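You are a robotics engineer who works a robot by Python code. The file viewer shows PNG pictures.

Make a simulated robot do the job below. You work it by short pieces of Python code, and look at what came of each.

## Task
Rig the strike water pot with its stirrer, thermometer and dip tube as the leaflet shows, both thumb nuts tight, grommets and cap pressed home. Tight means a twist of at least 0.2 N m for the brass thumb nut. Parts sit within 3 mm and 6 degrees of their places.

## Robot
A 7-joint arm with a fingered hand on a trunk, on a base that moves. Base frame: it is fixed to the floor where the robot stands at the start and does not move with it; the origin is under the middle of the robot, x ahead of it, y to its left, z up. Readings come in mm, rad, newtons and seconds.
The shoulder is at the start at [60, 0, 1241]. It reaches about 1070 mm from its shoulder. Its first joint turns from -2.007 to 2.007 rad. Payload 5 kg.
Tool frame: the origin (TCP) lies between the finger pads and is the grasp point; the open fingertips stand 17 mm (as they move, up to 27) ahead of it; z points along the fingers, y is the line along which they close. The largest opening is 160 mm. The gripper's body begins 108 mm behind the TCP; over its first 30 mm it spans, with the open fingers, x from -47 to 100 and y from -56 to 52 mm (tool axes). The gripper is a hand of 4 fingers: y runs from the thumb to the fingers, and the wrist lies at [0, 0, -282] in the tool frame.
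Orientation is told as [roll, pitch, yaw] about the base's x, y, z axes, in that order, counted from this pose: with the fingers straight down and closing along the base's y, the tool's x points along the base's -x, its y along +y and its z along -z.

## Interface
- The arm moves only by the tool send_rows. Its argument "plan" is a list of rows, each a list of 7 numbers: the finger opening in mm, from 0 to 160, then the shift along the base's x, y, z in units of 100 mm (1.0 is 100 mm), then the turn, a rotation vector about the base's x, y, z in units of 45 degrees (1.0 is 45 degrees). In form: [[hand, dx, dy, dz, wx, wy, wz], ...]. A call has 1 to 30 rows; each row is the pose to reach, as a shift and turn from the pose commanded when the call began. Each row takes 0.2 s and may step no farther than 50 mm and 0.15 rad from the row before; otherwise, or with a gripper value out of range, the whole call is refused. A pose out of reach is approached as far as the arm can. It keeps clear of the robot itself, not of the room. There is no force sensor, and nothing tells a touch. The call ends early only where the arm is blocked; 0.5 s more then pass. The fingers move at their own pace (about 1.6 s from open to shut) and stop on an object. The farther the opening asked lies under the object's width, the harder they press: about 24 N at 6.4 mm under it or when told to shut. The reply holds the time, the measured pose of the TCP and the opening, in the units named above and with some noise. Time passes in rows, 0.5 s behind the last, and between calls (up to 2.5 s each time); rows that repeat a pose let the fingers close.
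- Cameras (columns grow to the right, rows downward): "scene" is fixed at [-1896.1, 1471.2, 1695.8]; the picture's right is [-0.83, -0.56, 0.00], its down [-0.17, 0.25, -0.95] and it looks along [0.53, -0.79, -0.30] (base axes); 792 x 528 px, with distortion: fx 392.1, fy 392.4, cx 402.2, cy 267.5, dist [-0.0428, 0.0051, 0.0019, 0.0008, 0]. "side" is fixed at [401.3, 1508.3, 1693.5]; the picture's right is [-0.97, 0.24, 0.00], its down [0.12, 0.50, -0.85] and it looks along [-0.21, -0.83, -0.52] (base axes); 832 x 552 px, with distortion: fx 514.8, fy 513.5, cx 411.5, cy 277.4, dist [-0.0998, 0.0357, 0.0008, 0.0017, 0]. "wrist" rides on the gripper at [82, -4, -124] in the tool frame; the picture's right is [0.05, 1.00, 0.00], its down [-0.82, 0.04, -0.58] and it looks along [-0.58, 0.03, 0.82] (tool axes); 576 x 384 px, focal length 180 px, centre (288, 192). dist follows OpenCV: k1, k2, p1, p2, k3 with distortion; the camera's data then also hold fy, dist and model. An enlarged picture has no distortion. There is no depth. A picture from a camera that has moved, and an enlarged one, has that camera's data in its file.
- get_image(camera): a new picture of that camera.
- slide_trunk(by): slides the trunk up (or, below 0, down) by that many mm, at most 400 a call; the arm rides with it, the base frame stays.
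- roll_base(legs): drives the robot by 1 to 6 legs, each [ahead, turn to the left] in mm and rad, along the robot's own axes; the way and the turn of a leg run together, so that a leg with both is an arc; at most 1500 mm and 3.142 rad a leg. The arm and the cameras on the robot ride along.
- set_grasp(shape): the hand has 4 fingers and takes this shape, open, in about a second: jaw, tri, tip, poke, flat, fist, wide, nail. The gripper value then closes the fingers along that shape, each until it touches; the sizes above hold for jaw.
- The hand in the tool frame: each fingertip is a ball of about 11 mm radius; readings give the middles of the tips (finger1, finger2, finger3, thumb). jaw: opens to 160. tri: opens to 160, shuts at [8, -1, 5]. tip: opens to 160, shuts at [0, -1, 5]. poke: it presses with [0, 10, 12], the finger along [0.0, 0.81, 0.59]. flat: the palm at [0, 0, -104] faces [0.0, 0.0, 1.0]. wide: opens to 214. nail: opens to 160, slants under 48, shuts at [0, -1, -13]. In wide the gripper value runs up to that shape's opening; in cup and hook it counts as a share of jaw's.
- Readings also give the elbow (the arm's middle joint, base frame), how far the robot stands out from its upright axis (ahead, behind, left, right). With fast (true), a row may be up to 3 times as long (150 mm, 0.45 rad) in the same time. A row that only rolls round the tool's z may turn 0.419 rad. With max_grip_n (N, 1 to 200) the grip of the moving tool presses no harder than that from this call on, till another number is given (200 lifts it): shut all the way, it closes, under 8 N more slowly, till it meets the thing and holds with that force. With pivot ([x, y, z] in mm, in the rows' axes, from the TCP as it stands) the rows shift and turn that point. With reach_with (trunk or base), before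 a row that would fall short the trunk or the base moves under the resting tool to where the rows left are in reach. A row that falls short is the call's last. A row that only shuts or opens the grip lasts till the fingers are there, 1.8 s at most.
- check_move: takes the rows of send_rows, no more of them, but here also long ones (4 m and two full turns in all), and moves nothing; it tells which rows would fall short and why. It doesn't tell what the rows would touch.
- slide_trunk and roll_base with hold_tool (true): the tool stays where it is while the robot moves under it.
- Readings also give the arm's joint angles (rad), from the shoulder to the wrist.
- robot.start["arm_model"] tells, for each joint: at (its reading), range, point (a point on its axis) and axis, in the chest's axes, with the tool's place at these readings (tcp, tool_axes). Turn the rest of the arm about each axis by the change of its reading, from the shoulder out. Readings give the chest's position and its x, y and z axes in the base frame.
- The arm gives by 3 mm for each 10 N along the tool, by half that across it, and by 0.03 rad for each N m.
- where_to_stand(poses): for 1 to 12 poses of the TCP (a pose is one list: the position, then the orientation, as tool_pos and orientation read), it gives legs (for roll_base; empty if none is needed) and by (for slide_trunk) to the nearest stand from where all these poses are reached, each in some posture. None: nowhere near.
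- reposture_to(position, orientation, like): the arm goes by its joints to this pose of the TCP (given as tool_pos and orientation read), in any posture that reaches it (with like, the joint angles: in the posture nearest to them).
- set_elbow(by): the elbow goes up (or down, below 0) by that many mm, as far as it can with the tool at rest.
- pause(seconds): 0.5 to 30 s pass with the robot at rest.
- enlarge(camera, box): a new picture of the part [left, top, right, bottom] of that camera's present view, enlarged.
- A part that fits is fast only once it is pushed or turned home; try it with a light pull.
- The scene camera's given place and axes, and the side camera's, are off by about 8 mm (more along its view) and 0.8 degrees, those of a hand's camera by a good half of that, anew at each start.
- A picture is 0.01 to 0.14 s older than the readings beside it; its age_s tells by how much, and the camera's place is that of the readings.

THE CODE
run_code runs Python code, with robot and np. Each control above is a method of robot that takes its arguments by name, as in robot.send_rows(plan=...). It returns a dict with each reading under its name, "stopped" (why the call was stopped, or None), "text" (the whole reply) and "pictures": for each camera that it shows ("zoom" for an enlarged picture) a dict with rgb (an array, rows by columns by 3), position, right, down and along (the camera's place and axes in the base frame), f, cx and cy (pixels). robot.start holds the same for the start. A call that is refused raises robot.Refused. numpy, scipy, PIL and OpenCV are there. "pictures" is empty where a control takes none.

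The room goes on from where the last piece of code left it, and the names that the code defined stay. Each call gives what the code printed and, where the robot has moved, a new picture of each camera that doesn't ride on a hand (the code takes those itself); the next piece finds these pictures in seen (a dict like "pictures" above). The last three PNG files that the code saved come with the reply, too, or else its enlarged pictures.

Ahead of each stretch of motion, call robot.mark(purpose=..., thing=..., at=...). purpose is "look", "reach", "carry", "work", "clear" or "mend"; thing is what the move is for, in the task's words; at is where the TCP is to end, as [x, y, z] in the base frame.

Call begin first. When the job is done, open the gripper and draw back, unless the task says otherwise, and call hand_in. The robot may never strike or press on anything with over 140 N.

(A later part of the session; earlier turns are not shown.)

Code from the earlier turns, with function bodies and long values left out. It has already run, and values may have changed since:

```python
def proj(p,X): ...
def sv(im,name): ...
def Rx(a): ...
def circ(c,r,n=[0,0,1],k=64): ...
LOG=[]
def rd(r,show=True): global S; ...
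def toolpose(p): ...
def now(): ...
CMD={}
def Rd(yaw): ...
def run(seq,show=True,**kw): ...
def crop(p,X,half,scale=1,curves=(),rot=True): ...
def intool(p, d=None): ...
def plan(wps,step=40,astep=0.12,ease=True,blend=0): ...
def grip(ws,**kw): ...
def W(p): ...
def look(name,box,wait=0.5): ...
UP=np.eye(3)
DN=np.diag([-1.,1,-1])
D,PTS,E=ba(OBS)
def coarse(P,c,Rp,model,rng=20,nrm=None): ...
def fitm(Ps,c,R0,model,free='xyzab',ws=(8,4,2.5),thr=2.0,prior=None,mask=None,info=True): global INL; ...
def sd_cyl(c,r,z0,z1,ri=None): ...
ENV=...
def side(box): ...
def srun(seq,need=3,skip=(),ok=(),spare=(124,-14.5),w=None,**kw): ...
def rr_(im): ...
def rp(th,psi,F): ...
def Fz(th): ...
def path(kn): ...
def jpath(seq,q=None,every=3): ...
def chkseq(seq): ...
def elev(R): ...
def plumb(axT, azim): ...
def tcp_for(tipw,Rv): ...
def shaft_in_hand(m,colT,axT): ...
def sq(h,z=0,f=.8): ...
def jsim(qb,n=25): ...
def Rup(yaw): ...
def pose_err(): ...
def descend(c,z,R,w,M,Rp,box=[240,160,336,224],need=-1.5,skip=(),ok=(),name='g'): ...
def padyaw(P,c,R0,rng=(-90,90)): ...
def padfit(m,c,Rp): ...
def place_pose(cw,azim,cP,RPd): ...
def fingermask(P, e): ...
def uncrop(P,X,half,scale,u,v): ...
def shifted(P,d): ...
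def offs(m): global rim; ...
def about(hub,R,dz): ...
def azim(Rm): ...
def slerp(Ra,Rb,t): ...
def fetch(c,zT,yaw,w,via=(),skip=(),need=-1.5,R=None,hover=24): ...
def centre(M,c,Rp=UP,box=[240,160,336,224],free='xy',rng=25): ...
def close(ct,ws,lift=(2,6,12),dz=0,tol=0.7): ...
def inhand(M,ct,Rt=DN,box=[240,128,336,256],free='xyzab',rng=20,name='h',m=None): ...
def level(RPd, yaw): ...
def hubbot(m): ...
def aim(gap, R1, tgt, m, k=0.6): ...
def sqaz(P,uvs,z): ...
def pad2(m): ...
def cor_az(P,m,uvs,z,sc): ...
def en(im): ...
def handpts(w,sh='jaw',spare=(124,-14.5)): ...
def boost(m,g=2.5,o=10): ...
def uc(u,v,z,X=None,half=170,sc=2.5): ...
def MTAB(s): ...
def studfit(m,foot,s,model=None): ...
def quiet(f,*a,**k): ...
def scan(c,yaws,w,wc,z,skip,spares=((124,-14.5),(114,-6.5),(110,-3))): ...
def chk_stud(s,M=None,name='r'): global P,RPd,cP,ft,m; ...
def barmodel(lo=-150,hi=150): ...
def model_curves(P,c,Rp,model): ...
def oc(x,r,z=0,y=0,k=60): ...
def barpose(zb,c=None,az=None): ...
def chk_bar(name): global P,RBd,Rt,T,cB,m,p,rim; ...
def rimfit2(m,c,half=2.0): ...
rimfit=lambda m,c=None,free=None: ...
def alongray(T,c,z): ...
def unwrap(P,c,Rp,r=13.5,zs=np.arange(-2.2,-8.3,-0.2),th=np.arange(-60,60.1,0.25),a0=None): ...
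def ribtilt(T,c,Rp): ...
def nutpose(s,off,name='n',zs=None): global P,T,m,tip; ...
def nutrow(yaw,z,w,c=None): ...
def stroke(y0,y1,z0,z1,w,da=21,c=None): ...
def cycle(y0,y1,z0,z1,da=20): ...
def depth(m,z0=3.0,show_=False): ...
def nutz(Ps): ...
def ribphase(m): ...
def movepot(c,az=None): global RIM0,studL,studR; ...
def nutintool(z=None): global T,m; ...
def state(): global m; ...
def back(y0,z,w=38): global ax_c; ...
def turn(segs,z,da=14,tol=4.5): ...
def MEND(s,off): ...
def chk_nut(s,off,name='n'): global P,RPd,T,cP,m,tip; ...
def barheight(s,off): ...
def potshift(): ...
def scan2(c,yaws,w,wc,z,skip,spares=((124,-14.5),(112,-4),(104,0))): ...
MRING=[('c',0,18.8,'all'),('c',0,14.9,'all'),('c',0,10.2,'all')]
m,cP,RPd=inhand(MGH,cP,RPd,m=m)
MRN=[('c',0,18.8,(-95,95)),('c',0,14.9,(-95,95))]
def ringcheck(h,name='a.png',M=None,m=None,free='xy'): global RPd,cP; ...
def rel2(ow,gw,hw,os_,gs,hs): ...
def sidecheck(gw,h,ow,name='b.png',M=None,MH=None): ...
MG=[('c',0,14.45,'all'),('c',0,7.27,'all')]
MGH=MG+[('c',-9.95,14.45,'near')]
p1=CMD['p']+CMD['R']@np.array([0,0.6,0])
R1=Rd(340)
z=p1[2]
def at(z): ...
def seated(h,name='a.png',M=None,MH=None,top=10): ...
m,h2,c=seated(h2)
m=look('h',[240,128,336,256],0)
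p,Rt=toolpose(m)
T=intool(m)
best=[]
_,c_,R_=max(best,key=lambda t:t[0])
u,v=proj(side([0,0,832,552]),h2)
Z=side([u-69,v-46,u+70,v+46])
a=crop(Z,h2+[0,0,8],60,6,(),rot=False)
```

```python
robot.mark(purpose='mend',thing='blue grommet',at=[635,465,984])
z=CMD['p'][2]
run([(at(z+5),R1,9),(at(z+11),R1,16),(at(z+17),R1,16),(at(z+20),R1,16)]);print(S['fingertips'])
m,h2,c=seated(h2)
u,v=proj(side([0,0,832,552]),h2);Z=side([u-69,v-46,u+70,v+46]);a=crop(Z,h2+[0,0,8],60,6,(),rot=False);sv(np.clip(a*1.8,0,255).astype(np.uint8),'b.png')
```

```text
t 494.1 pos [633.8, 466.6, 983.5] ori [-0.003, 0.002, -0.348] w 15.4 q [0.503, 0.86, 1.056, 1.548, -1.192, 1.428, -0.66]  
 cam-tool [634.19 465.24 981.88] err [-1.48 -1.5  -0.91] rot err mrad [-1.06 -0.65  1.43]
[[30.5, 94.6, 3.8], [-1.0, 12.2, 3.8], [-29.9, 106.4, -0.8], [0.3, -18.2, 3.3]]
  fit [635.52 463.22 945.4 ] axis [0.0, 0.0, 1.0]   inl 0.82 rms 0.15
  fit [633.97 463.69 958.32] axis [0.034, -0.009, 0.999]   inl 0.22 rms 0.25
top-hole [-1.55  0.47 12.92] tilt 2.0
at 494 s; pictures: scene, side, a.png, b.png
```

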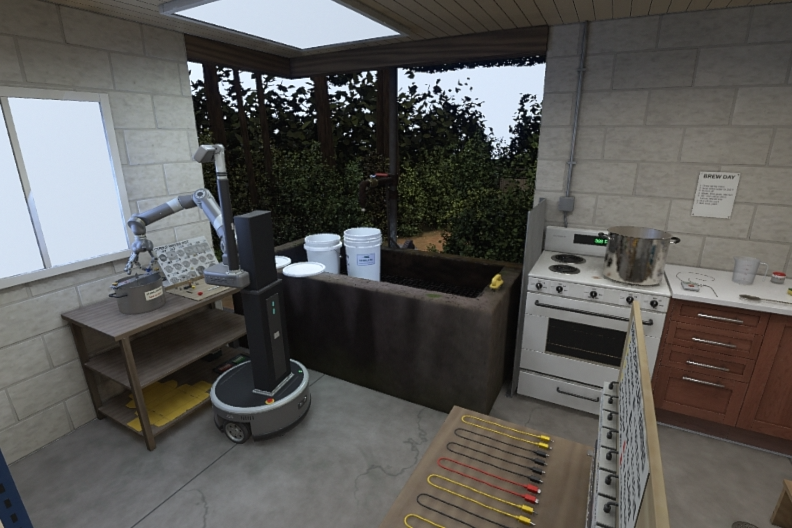

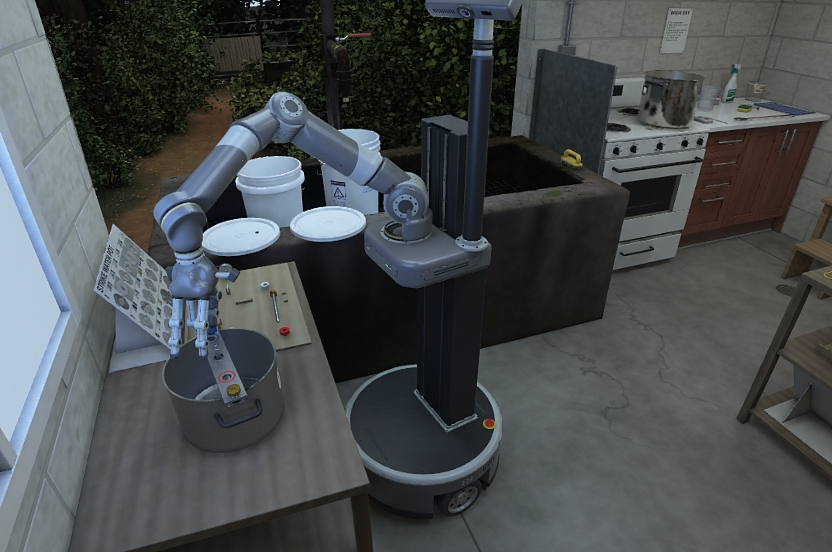

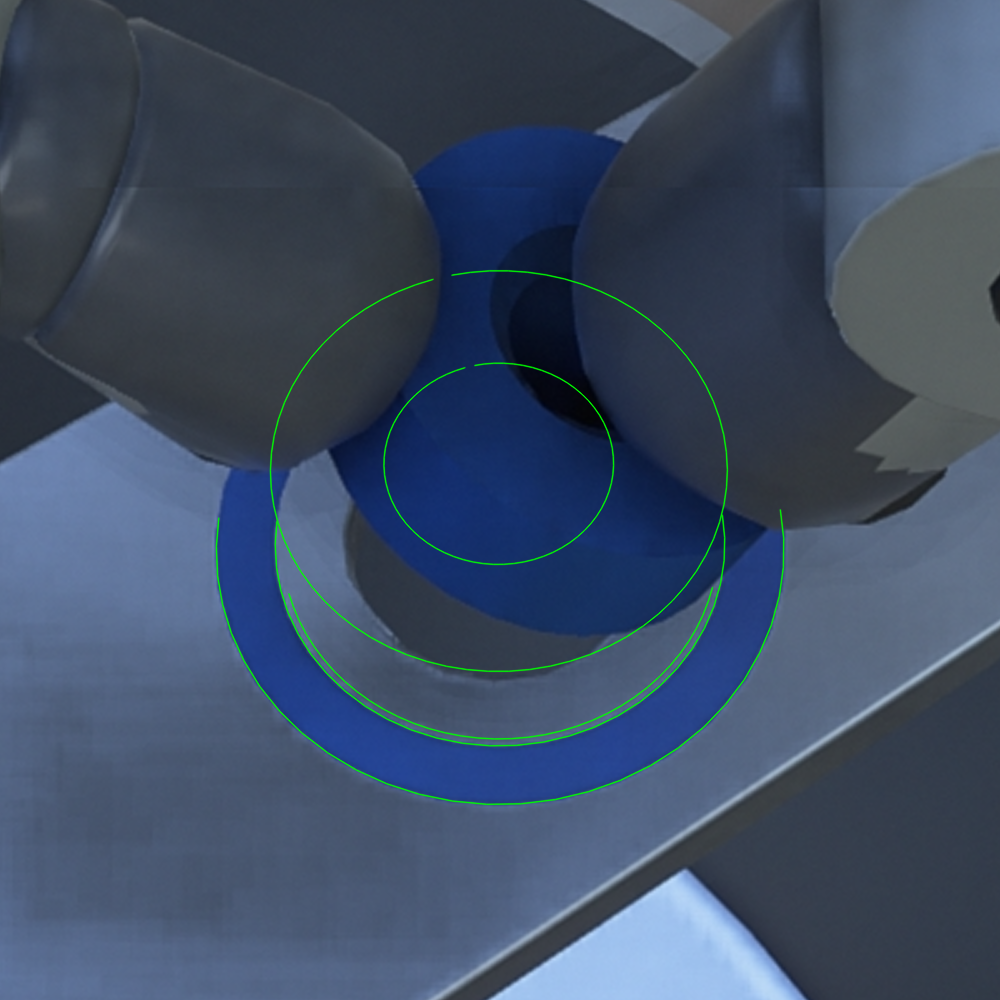

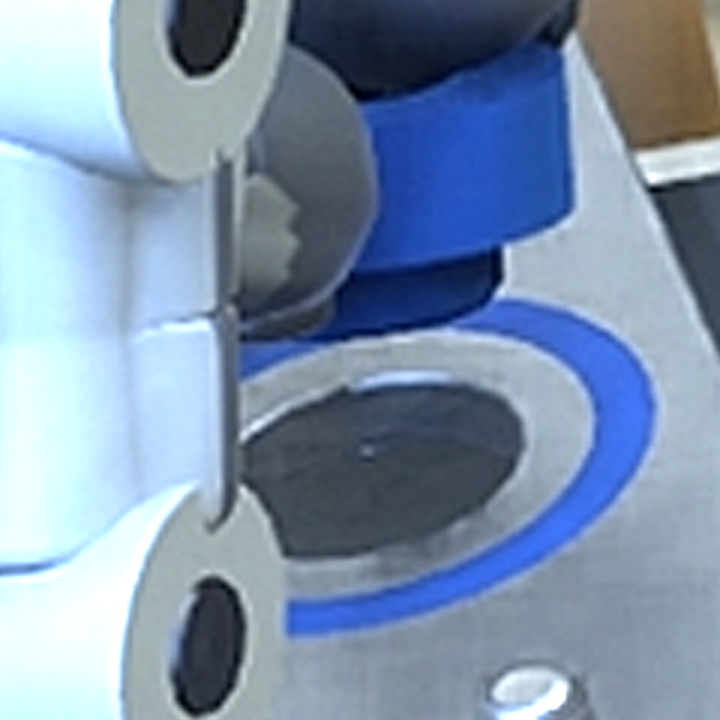

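```python
m=look('h',[240,128,336,256],0);P=W(m);p,Rt=toolpose(m);T=intool(m)
best=[]
for ang in(15,20,25,30,35):
    R0=Rx(-ang)@DN if (Rx(-ang)@DN)[1,2]<0 else Rx(ang)@DN
    c0=coarse(T,np.array([-1,-7,7.3]),R0,MGH,25)
    c_,R_=quiet(fitm,T,c0,R0,MGH,free='xyzab',ws=(5,3,2),prior=[1,1,1,1,1,1])[0];best.append((INL,c_,R_));print(ang,INL,c_,R_[:,2])
_,c_,R_=max(best,key=lambda t:t[0]);print('hole in tool',(h2-p)@Rt,'tips',S['fingertips'])
MF=MGH+[('c',-14.5,9.7,'near'),('c',-16,8.7,'near'),('s',-14.5,-10,9.7),('s',-10,0,14.45)]
sv(crop(boost(T,1.8),c_,200,2.5,model_curves(T,c_,R_,MGH)),'a.png')
u,v=proj(side([0,0,832,552]),h2);Z=side([u-69,v-46,u+70,v+46]);hs,_=fitm(Z,coarse(Z,h2,UP,MRING,10),UP,MRING,free='xy',ws=(3,2))
gw=p+Rt@c_+hs-h2;sv(crop(boost(Z,1.8),gw-[0,0,10],60,7,model_curves(Z,gw,Rt@R_,MF),rot=False),'b.png')
print([ (l['clock'],l['width'],l['fingertips'][1],l['fingertips'][3]) for l in LOG[-8:]])
```

```text
15 0.2777777777777778 [-0.22 -8.02  7.75] [-0.04 -0.34 -0.94]
20 0.39444444444444443 [-0.9  -7.87  9.01] [-0.05 -0.38 -0.92]
25 0.35 [-0.88 -7.88  8.98] [-0.05 -0.39 -0.92]
30 0.2388888888888889 [-0.47 -8.05  8.36] [-0.03 -0.41 -0.91]
35 0.13333333333333333 [-0.9  -8.04  9.32] [-0.   -0.51 -0.86]
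hole in tool [-1.9  -1.42 36.48] tips [[30.5, 94.6, 3.8], [-1.0, 12.2, 3.8], [-29.9, 106.4, -0.8], [0.3, -18.2, 3.3]]
  fit [636.74 464.13 945.4 ] axis [0.0, 0.0, 1.0]   inl 0.46 rms 0.30
[(482.8, 35.7, [-0.1, 28.8, 5.4], [-0.2, -31.1, 4.5]), (484.3, 26.3, [0.2, 22.2, 4.4], [0.0, -25.3, 3.3]), (485.5, 26.4, [-0.6, 22.2, 6.0], [0.0, -25.3, 3.3]), (488.9, 26.3, [-0.6, 22.2, 6.0], [0.0, -25.3, 3.3]), (489.7, 26.3, [-0.6, 22.2, 6.0], [0.0, -25.3, 3.3]), (490.8, 23.5, [0.5, 18.0, 4.7], [0.1, -22.1, 3.0]), (492.8, 13.5, [0.4, 11.0, 2.7], [-0.8, -15.6, 2.8]), (494.1, 15.4, [-1.0, 12.2, 3.8], [0.3, -18.2, 3.3])]
at 494 s; pictures: a.png, b.png
```

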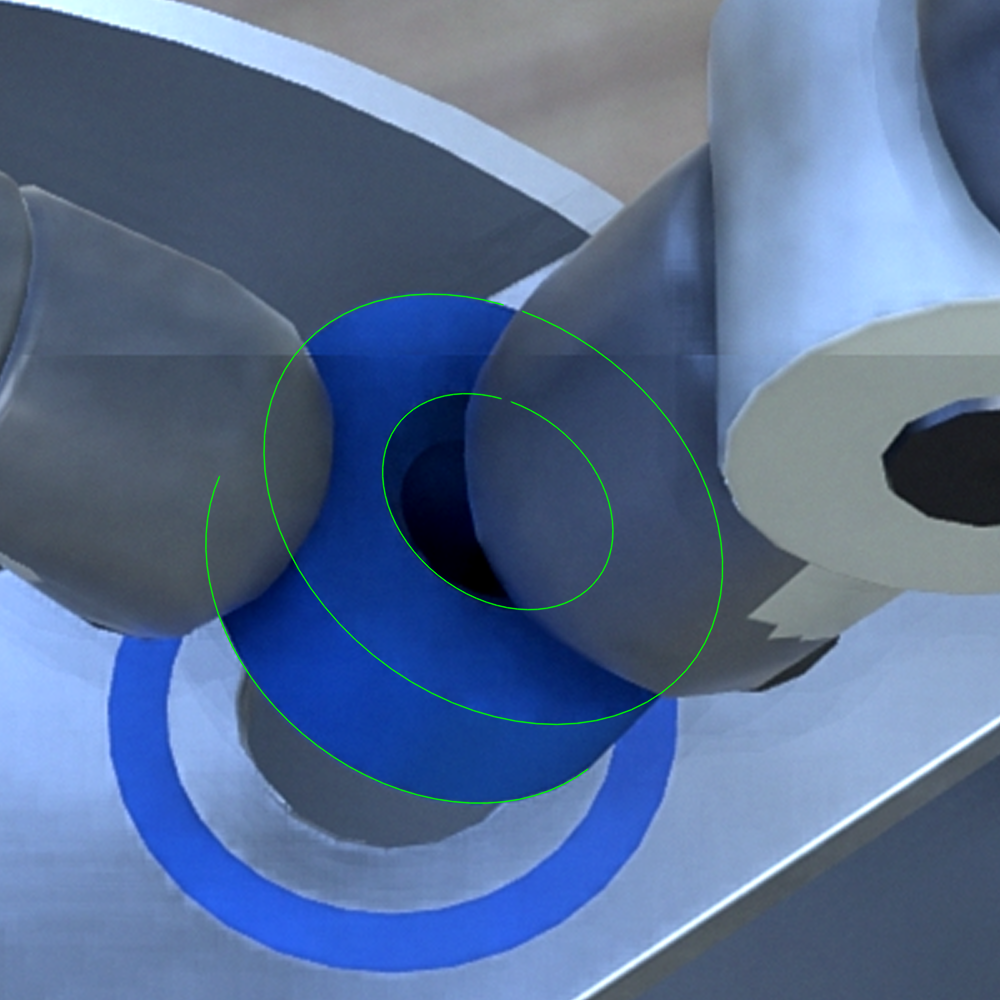

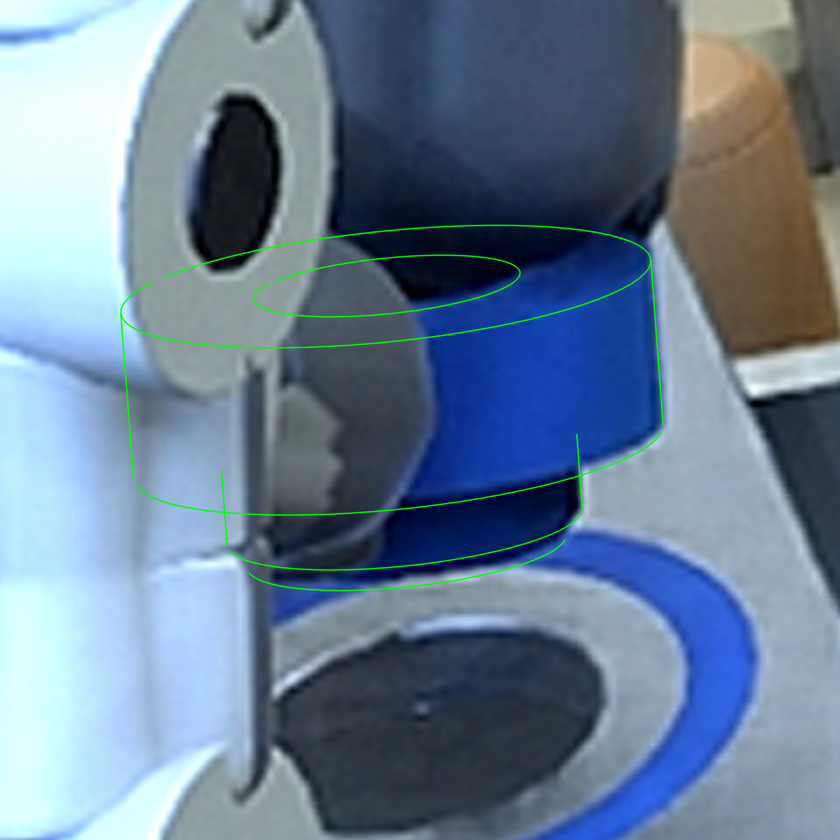

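```python
robot.mark(purpose='mend',thing='blue grommet',at=[635,466,969])
p1=CMD['p']+[0.4,0.9,0];z=p1[2]
run([(at(z-4),R1,16),(at(z-9),R1,16),(at(z-12),R1,16),(at(z-14),R1,16)])
m=look('h',[240,128,336,256],0);P=W(m);p,Rt=toolpose(m);T=intool(m)
h2,_=fitm(P,coarse(P,h2,UP,MRN,20),UP,MRN,free='xy',ws=(4,2));c_,R_=fitm(T,c_,R_,MGH,free='xyzab',ws=(5,3,2),prior=[1,1,1,1,1,1])
print('hole in tool',(h2-p)@Rt,'foot',c_-16*R_[:,2])
sv(crop(boost(T,1.8),c_,200,2.5,model_curves(T,c_,R_,MGH)+[circ((h2-p)@Rt,10.2)]),'a.png')
u,v=proj(side([0,0,832,552]),h2);Z=side([u-69,v-46,u+70,v+46]);a=crop(Z,h2+[0,0,8],60,6,(),rot=False);sv(np.clip(a*1.8,0,255).astype(np.uint8),'b.png')
```

```text
t 495.2 pos [635.8, 467.8, 967.9] ori [-0.003, 0.002, -0.346] w 16.4 q [0.494, 0.88, 1.04, 1.55, -1.199, 1.405, -0.646]  
 cam-tool [636.4  466.5  968.94] err [ 0.33 -1.14  0.16] rot err mrad [-1.12  1.06  2.24]
  fit [636.08 463.63 945.4 ] axis [0.0, 0.0, 1.0]   inl 0.63 rms 0.35
  fit [-0.78 -7.42  8.73] axis [-0.045, -0.386, -0.922]   inl 0.20 rms 0.38
hole in tool [-0.63 -2.67 23.56] foot [-0.06 -1.25 23.48]
at 495 s; pictures: scene, side, a.png, b.png
```

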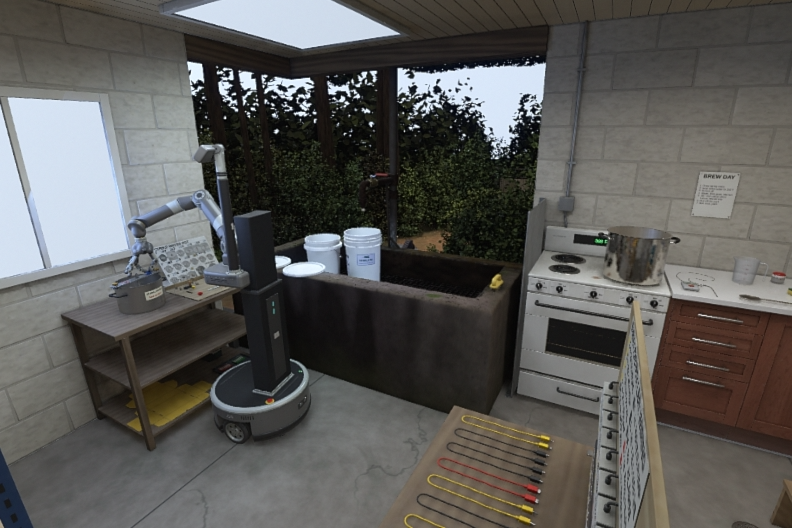

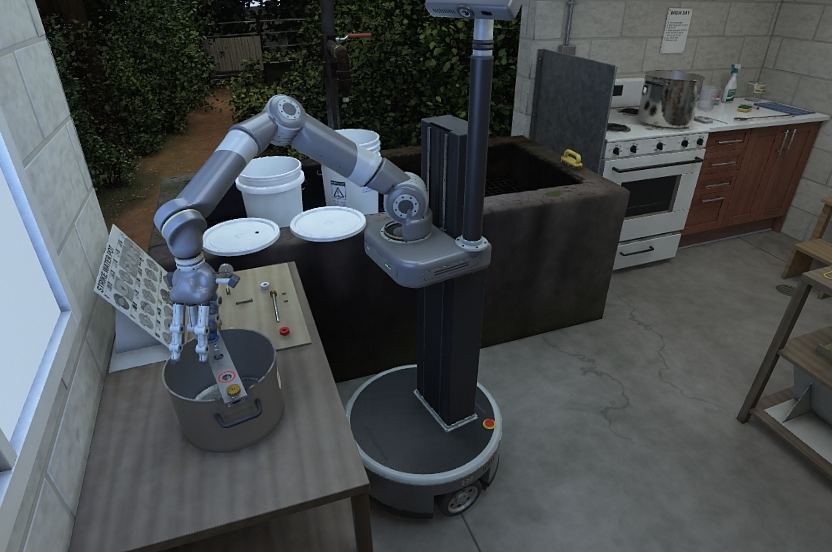

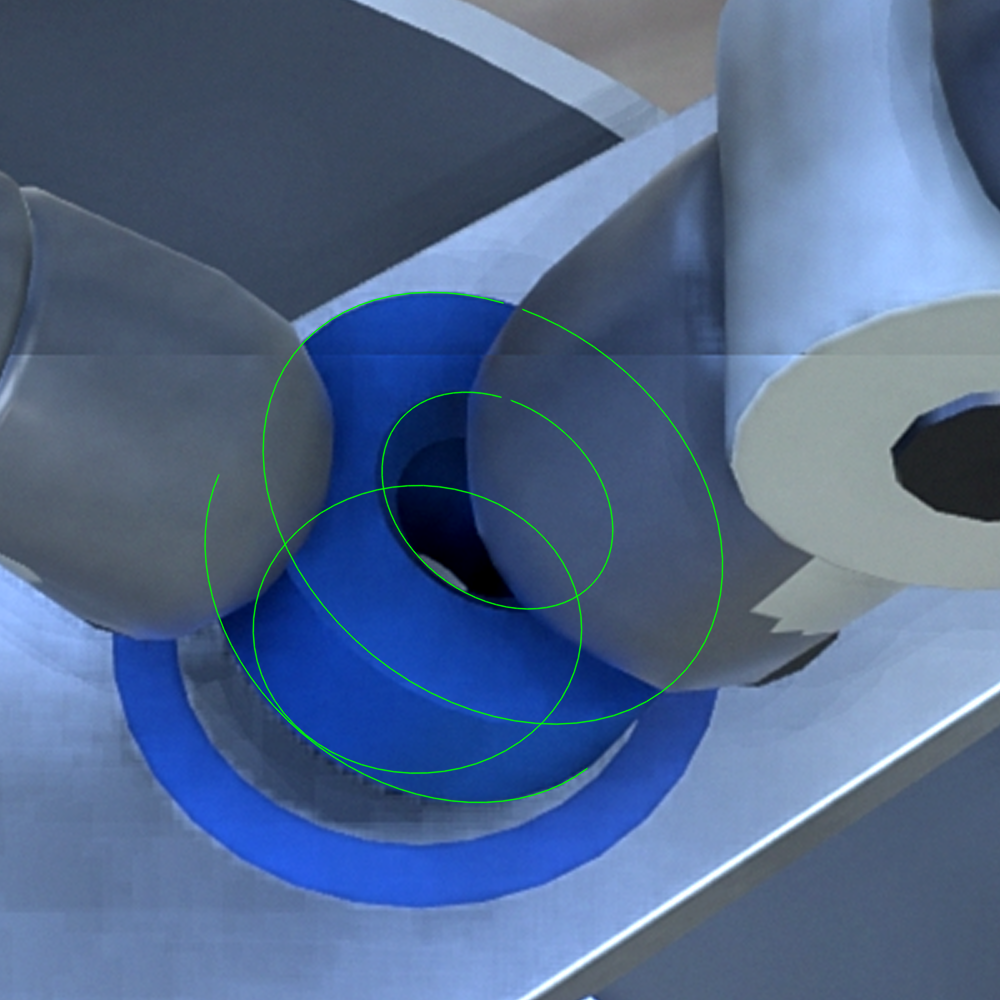

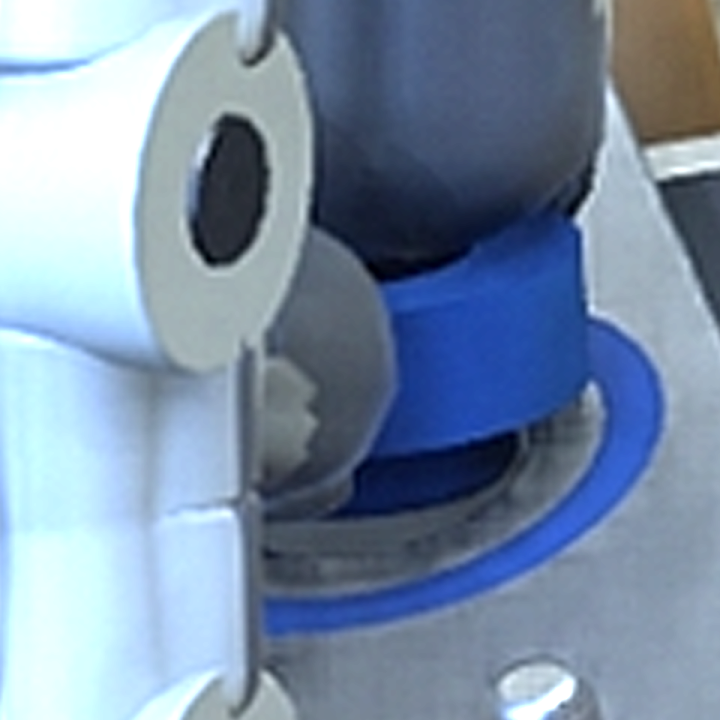

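```python
grip([24,32,40],show=False);print(S['width'],S['fingertips'])
m,h2,c=seated(h2)
u,v=proj(side([0,0,832,552]),h2);Z=side([u-69,v-46,u+70,v+46]);a=crop(Z,h2+[0,0,8],60,6,(),rot=False);sv(np.clip(a*1.8,0,255).astype(np.uint8),'b.png')
```

```text
38.5 [[30.4, 124.9, -14.6], [0.1, 29.6, 6.4], [-30.5, 121.8, -11.0], [0.1, -31.8, 4.5]]
  fit [636.07 463.66 945.4 ] axis [0.0, 0.0, 1.0]   inl 0.67 rms 0.38
  fit [635.74 464.01 957.38] axis [-0.003, 0.0, 1.0]   inl 0.81 rms 0.35
top-hole [-0.32  0.35 11.98] tilt 0.2
at 497 s; pictures: scene, side, a.png, b.png
```

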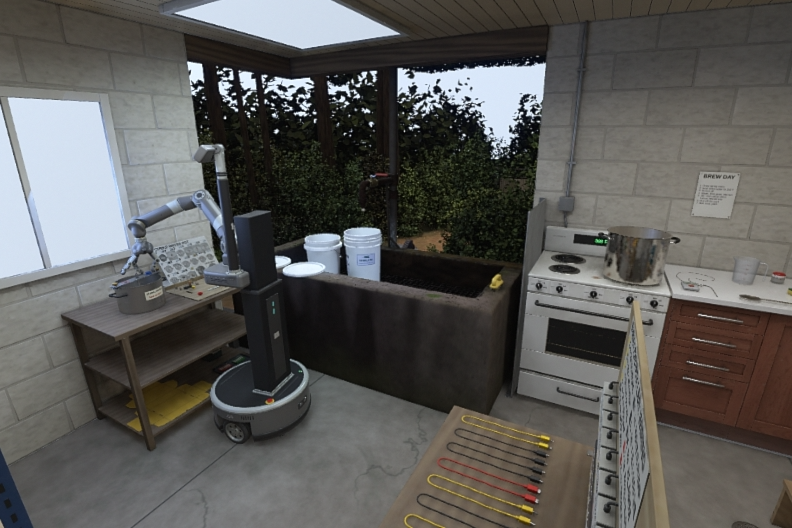

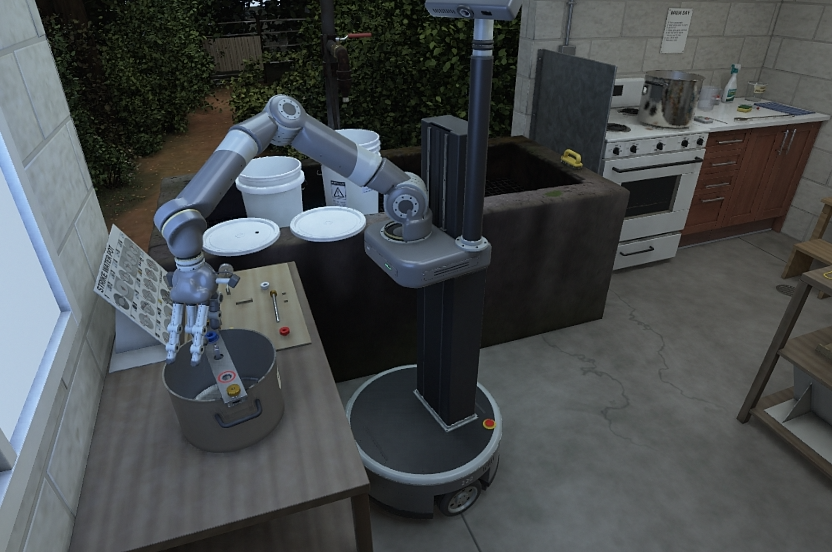

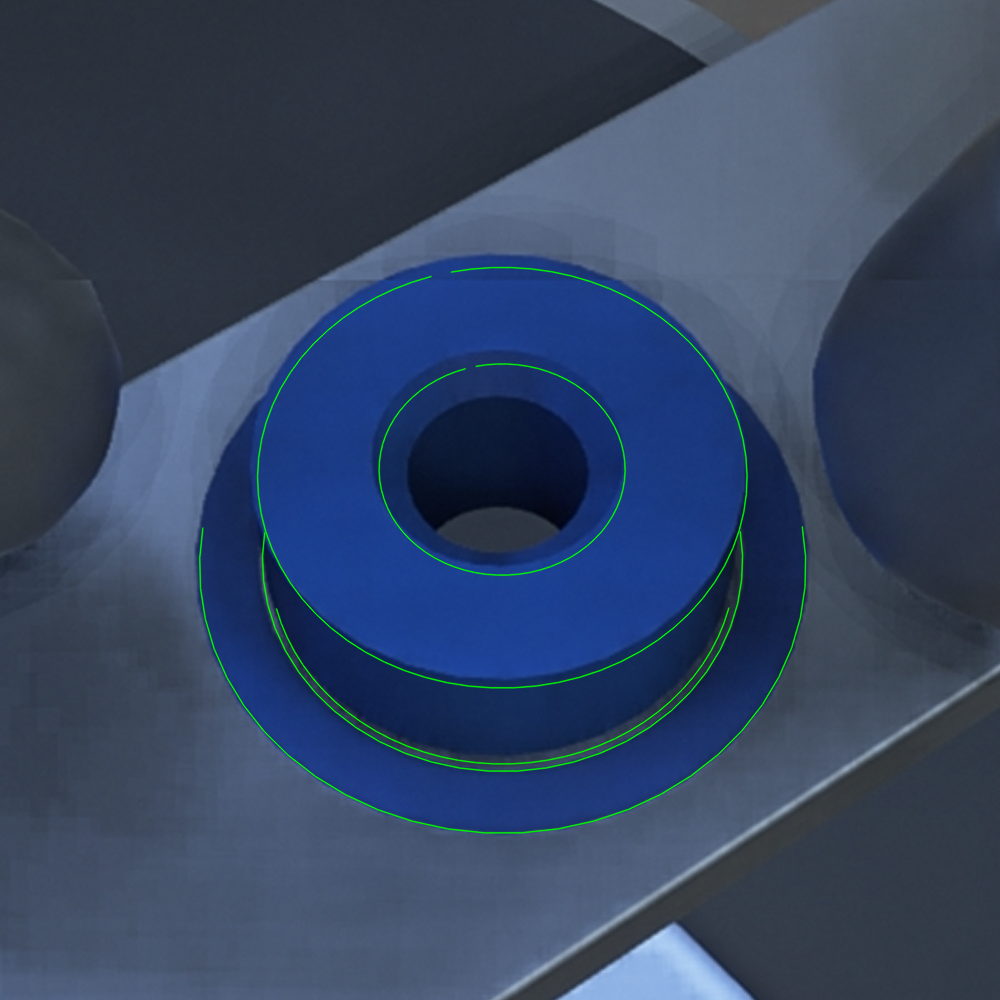

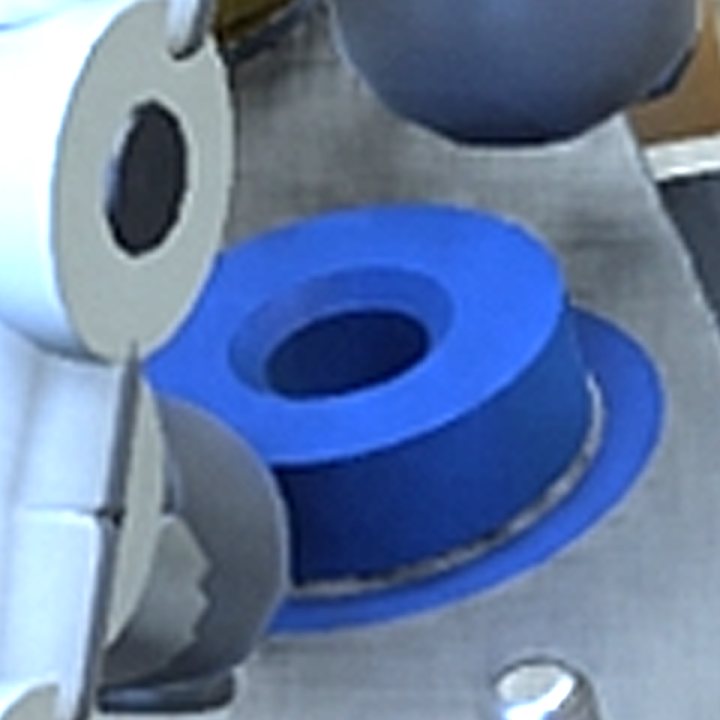

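```python
robot.mark(purpose='work',thing='blue grommet',at=[635,465,969])
p1=CMD['p']+CMD['R']@np.array([-0.6,-1.4,0]);z=p1[2]
run([(at(z+6),R1,40),(at(z+12),R1,40),(at(z+14),R1,26),(at(z+14),R1,0),(at(z+10),R1,0),(at(z+6),R1,0),(at(z+2),R1,0),(at(z-1),R1,0),(at(z-4),R1,0)],max_grip_n=12);print(S['fingertips'])
def sidepic(h,name='b.png'):
    u,v=proj(side([0,0,832,552]),h);Z=side([u-69,v-46,u+70,v+46]);a=crop(Z,h+[0,0,8],60,6,(),rot=False);sv(np.clip(a*1.8,0,255).astype(np.uint8),name)
m,h2,c=seated(h2);sidepic(h2)
```

```text
t 500.7 pos [636.3, 465.6, 972.8] ori [-0.006, -0.002, -0.348] w 0.0 q [0.497, 0.88, 1.049, 1.548, -1.21, 1.417, -0.646]  
 cam-tool [635.55 464.32 971.58] err [-0.61 -1.8   6.79] rot err mrad [-4.87 -2.01  0.85]
[[30.0, 108.2, -1.3], [-0.1, 6.8, 7.0], [-30.5, 98.9, 3.3], [-1.0, -10.7, 3.6]]
  fit [634.61 463.17 945.4 ] axis [0.0, 0.0, 1.0]   inl 0.83 rms 0.16
  fit [635.24 462.98 953.97] axis [-0.005, -0.001, 1.0]   inl 0.37 rms 0.26
top-hole [ 0.63 -0.2   8.57] tilt 0.3
at 501 s; pictures: scene, side, a.png, b.png
```

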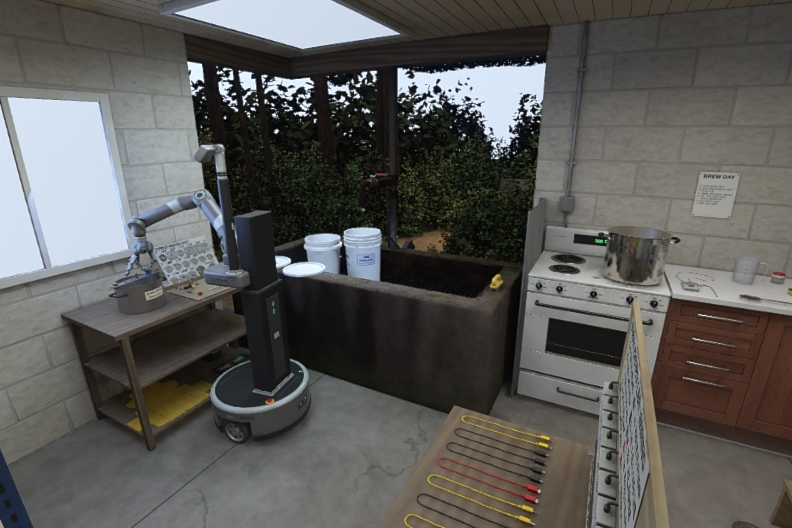

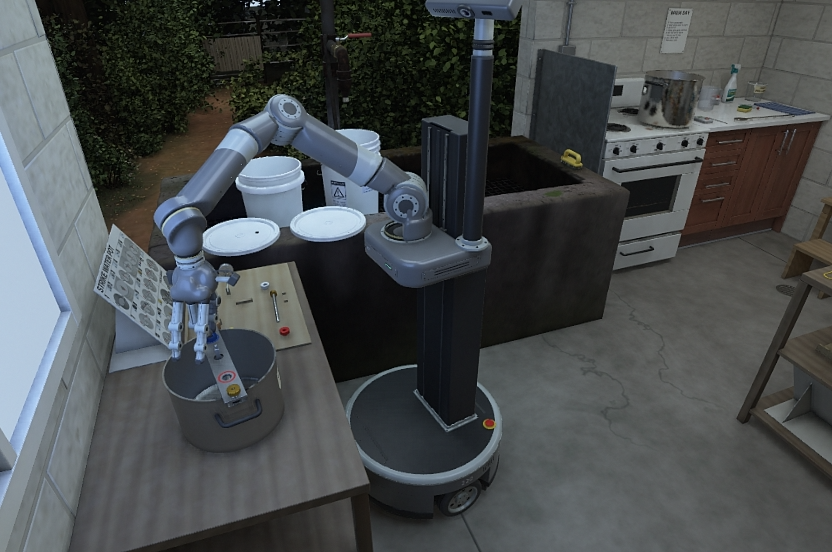

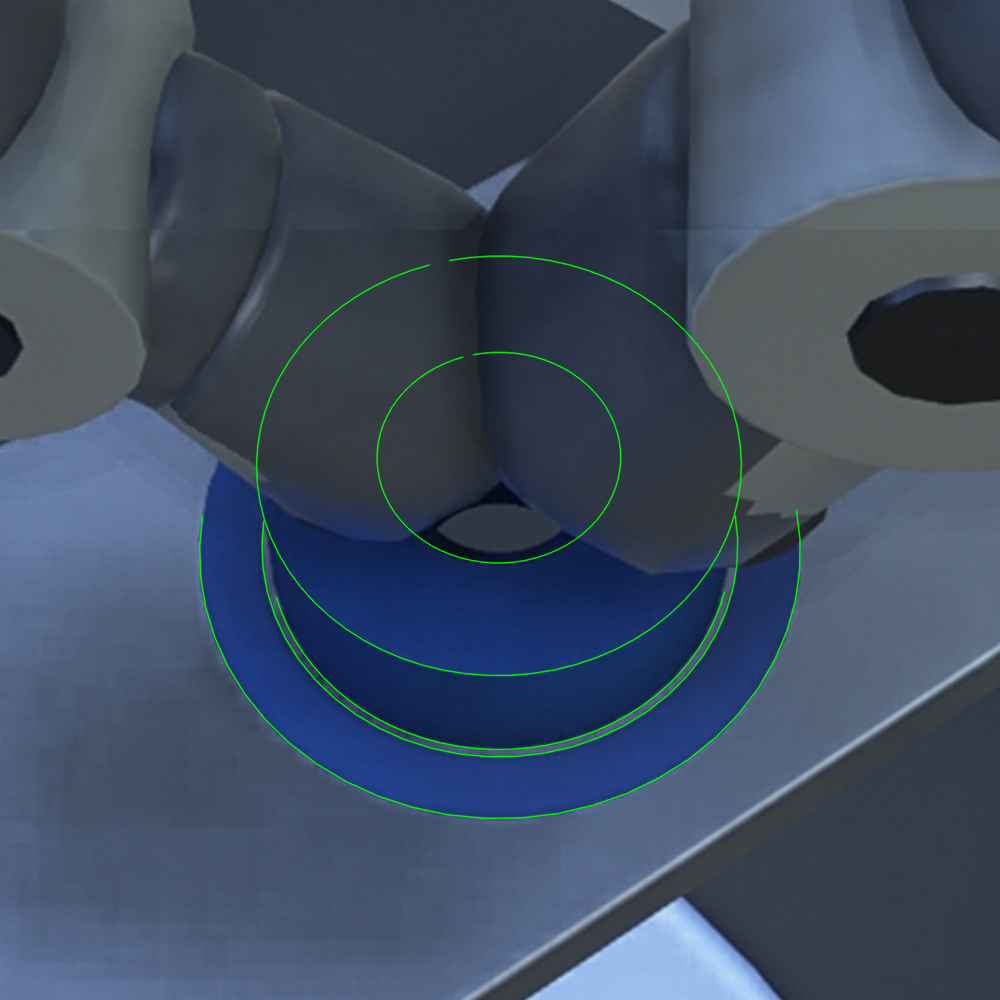

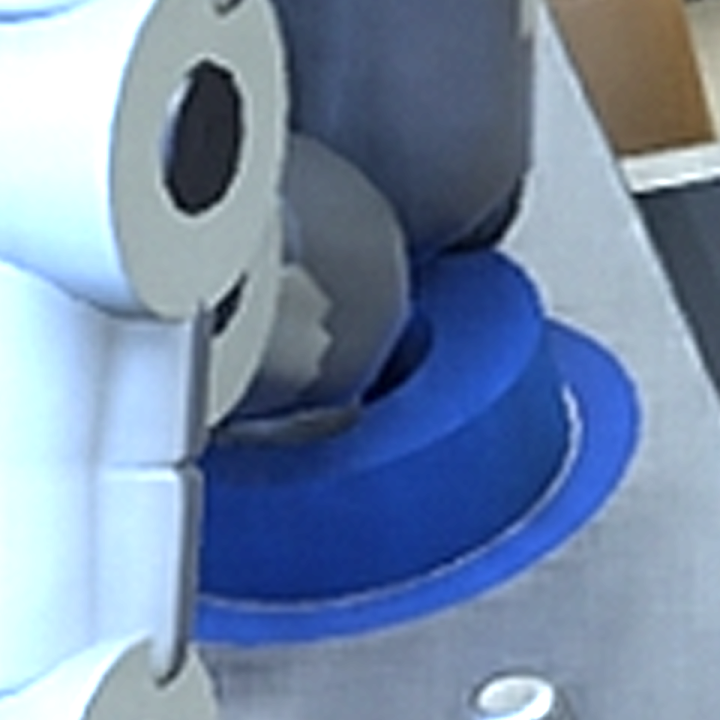

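```python
def pulltest(zc=962.6,d=29,zup=976,n=3,w0=0):
    global p1
    R1=CMD['R'];z=CMD['p'][2]
    run([(at((z+zup)/2),R1,w0),(at(zup),R1,w0),(at(zup+1),R1,d+8),(at(zup-3),R1,d+8),(at(zc+5),R1,d+8),(at(zc+1),R1,d+7),(at(zc),R1,d+4),(at(zc),R1,d-9)],max_grip_n=n,show=False)
    print('gripped',S['width'],S['fingertips'][1],S['fingertips'][3],now()[0]-CMD['p'])
    run([(at(zc+1.5),R1,d-9),(at(zc+3),R1,d-9)]);print('pulled',S['width'],S['fingertips'][1],S['fingertips'][3])
p1=CMD['p']+CMD['R']@np.array([0,-0.2,0])
pulltest();m,h2,c=seated(h2);sidepic(h2)
```

```text
gripped 23.1 [0.2, 20.3, 6.3] [0.3, -25.0, 4.1] [ 0.37  0.71 -0.01]
t 504.2 pos [635.7, 465.8, 965.6] ori [-0.003, 0.002, -0.346] w 21.2 q [0.497, 0.881, 1.042, 1.557, -1.203, 1.398, -0.641]  
 cam-tool [636.11 465.9  965.47] err [ 0.02 -0.03 -0.13] rot err mrad [-2.32  1.12  2.89]
pulled 21.2 [-0.8, 20.2, 5.4] [0.0, -24.3, 4.2]
  fit [635.5  464.38 945.4 ] axis [0.0, 0.0, 1.0]   inl 0.73 rms 0.18
  fit [635.75 464.32 954.89] axis [-0.004, 0.002, 1.0]   inl 0.67 rms 0.37
top-hole [ 0.24 -0.06  9.49] tilt 0.3
at 504 s; pictures: scene, side, a.png, b.png
```

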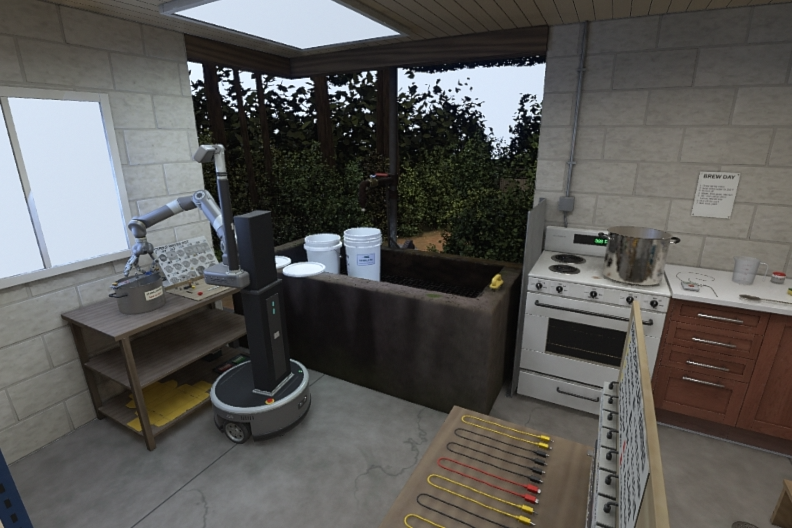

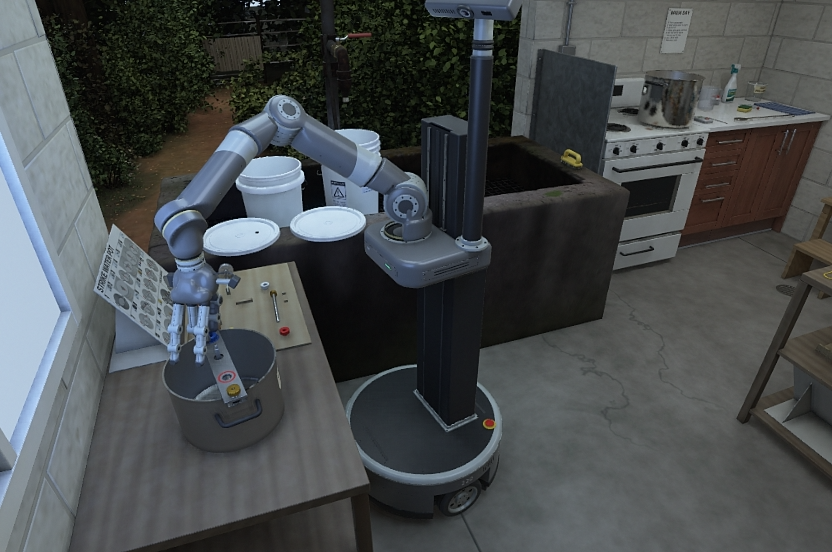

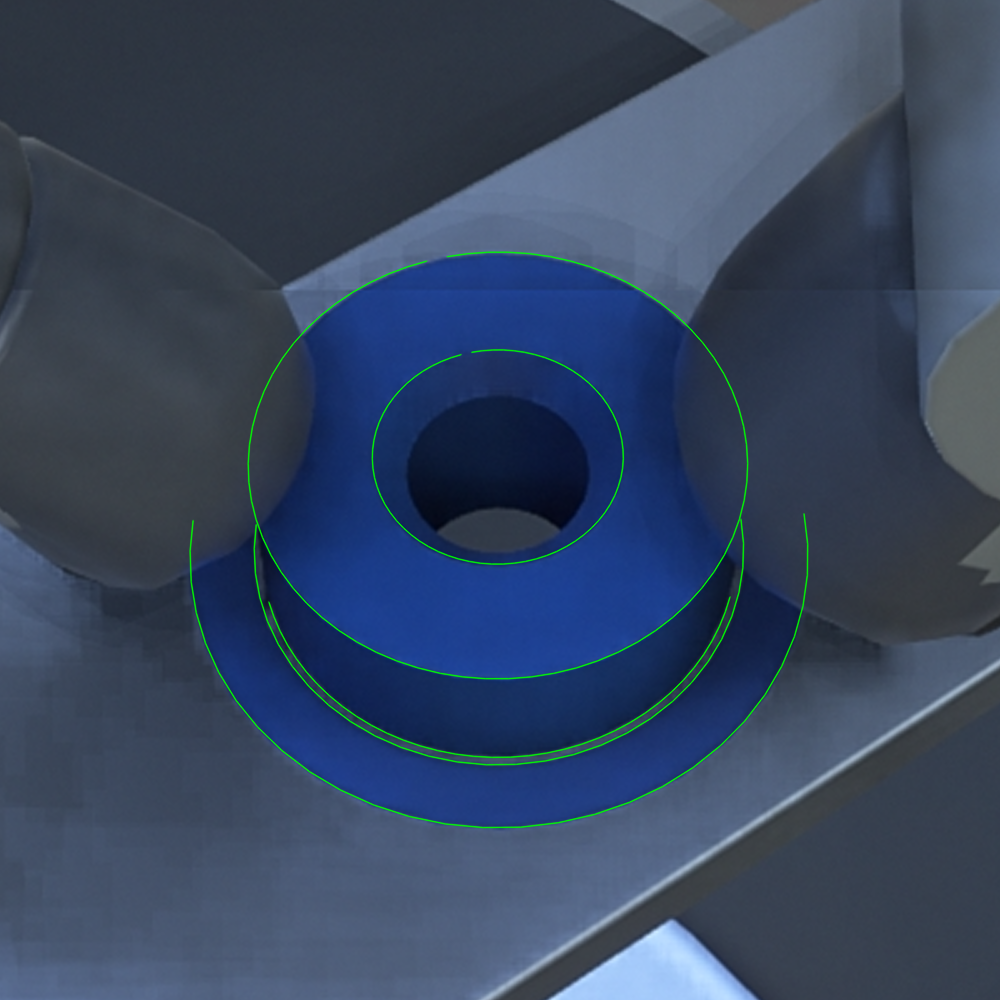

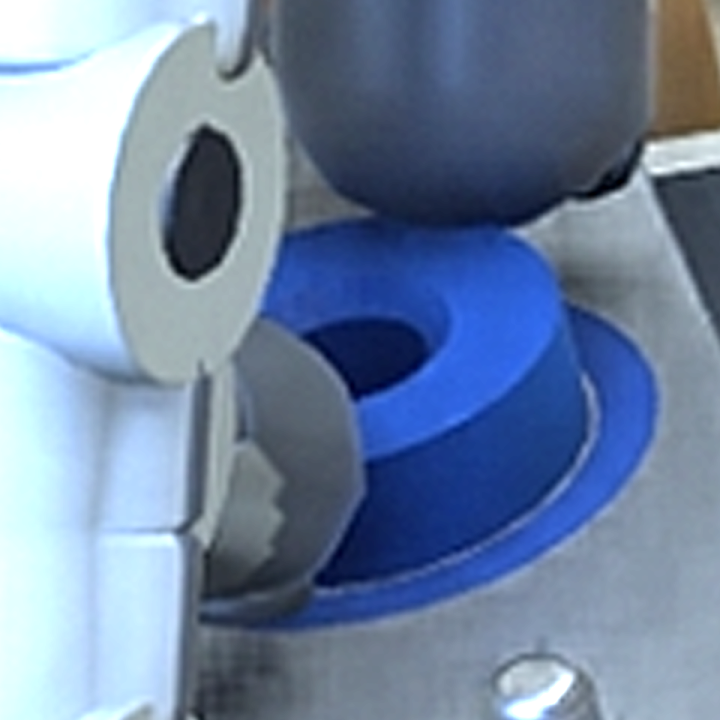

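```python
HBL=h2.copy();ENV['gblueS']=sd_cyl(HBL,14.5,945,955.5)
robot.mark(purpose='reach',thing='red grommet',at=[476,250,787])
g=PTS['gred'];p0=CMD['p']
seq=[(p0,CMD['R'],40)]+plan([(p0+[0,0,35],None,42),([520,280,1000],Rd(333),42),([482,252,900],Rd(330),42),([g[0],g[1],850],Rd(330),42),([g[0],g[1],808],Rd(330),42)],step=[22,46,46,35,22],astep=0.14,blend=25)
srun(seq,need=2,max_grip_n=10)
m=look('q3',[240,128,336,256],0);P=W(m)
c=coarse(P,g,UP,MG,30);c,_=fitm(P,c,UP,MGH,free='xyz',ws=(4,2))
sv(crop(P,c,200,2.5,model_curves(P,c,UP,MGH)),'a.png');print(potshift())
```

```text
clear: f2-bar 3.6@0, th-bar 4.6@0, th-gblueS 5.4@0, f2-gblueS 7.1@0
t 508.5 pos [477.1, 249.0, 808.6] ori [-0.003, 0.005, -0.522] w 42.7 q [0.974, 0.791, 0.897, 2.304, -1.374, 0.75, -0.12]  
 cam-tool [477.37 248.46 808.42] err [ 1.31 -1.85  0.42] rot err mrad [ 0.53  3.59 -1.34]
  fit [476.02 247.52 785.74] axis [0.0, 0.0, 1.0]   inl 0.78 rms 0.33
(-0.3, 0.2, 0.99)
at 508 s; pictures: scene, side, a.png
```

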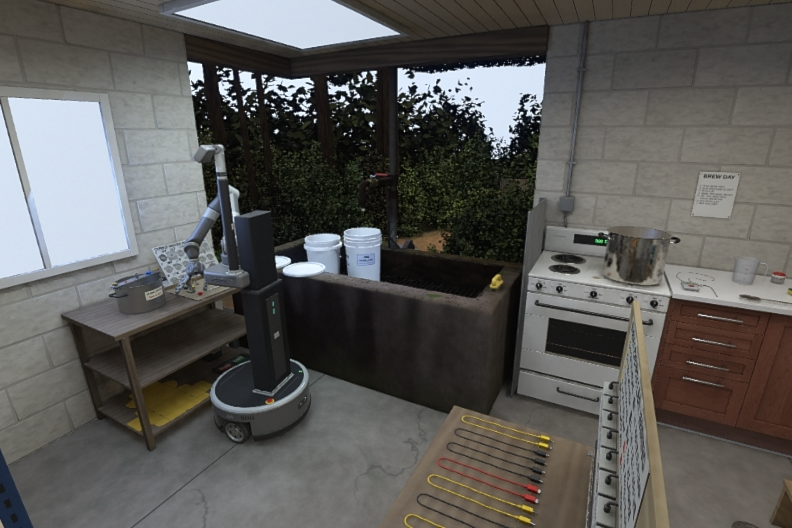

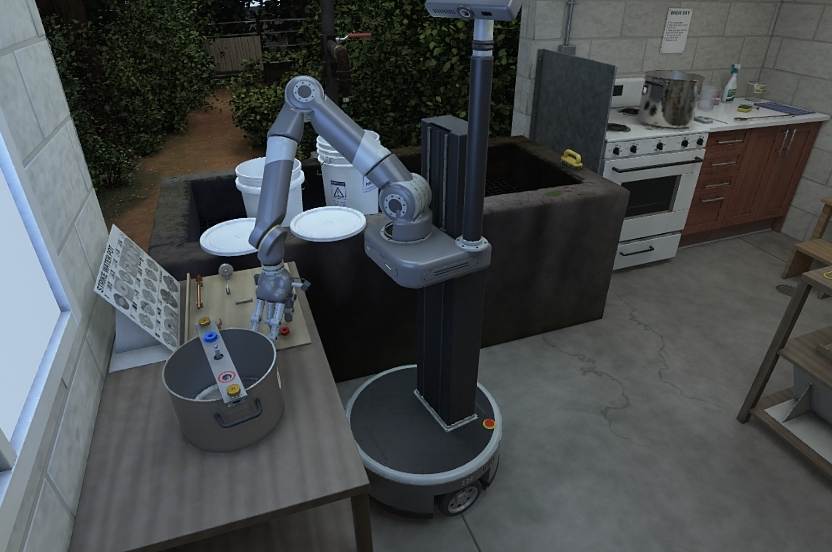

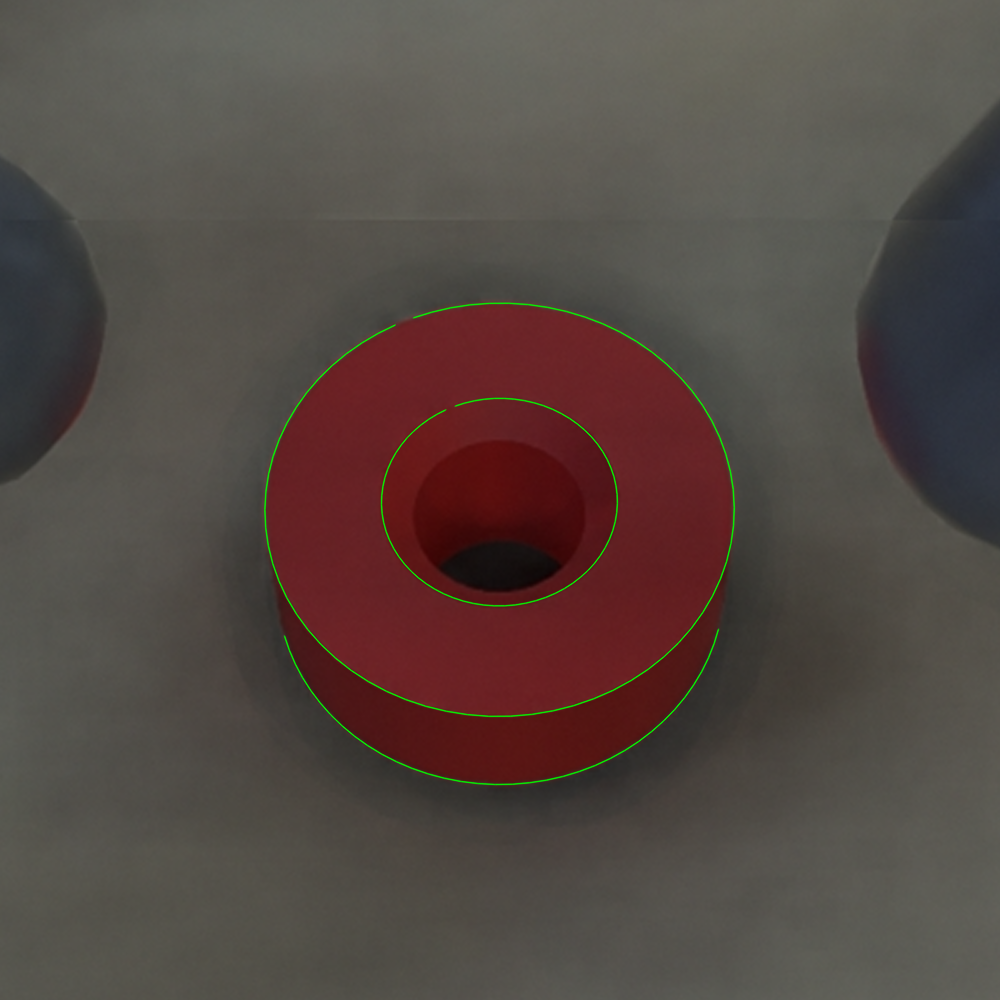

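```python
e=toolpose(m)[0]-CMD['p'];tg=c-CMD['R']@np.array([0,-0.8,2.8])-0.8*e
seq=plan([(tg,None,37)],step=11);srun(seq,need=0.5,skip=('gred',))
m,ct=centre(MGH,c,box=[240,128,336,256],free='xyz');T=intool(m)
sv(crop(T,ct,190,2.5,model_curves(T,ct,DN,MGH)),'a.png')
```

```text
clear: f2-board 2.6@1, th-board 3.6@1, f2-table 8.6@1, th-table 9.6@1
t 509.3 pos [474.6, 250.2, 788.4] ori [-0.001, 0.005, -0.522] w 38.2 q [0.93, 0.824, 0.84, 2.299, -1.429, 0.716, -0.056]  
 cam-tool [475.52 250.57 788.23] err [0.15 0.89 0.03] rot err mrad [ 1.24  1.71 -1.01]
  fit [ 0.08 -1.27  2.56] axis [0.002, 0.0, -1.0]   inl 0.68 rms 0.36
  tips [[29.9, 121.2, -11.4], [0.0, 26.5, 4.6], [-29.6, 125.2, -15.4], [0.0, -31.6, 2.7]]
at 509 s; pictures: scene, side, a.png
```

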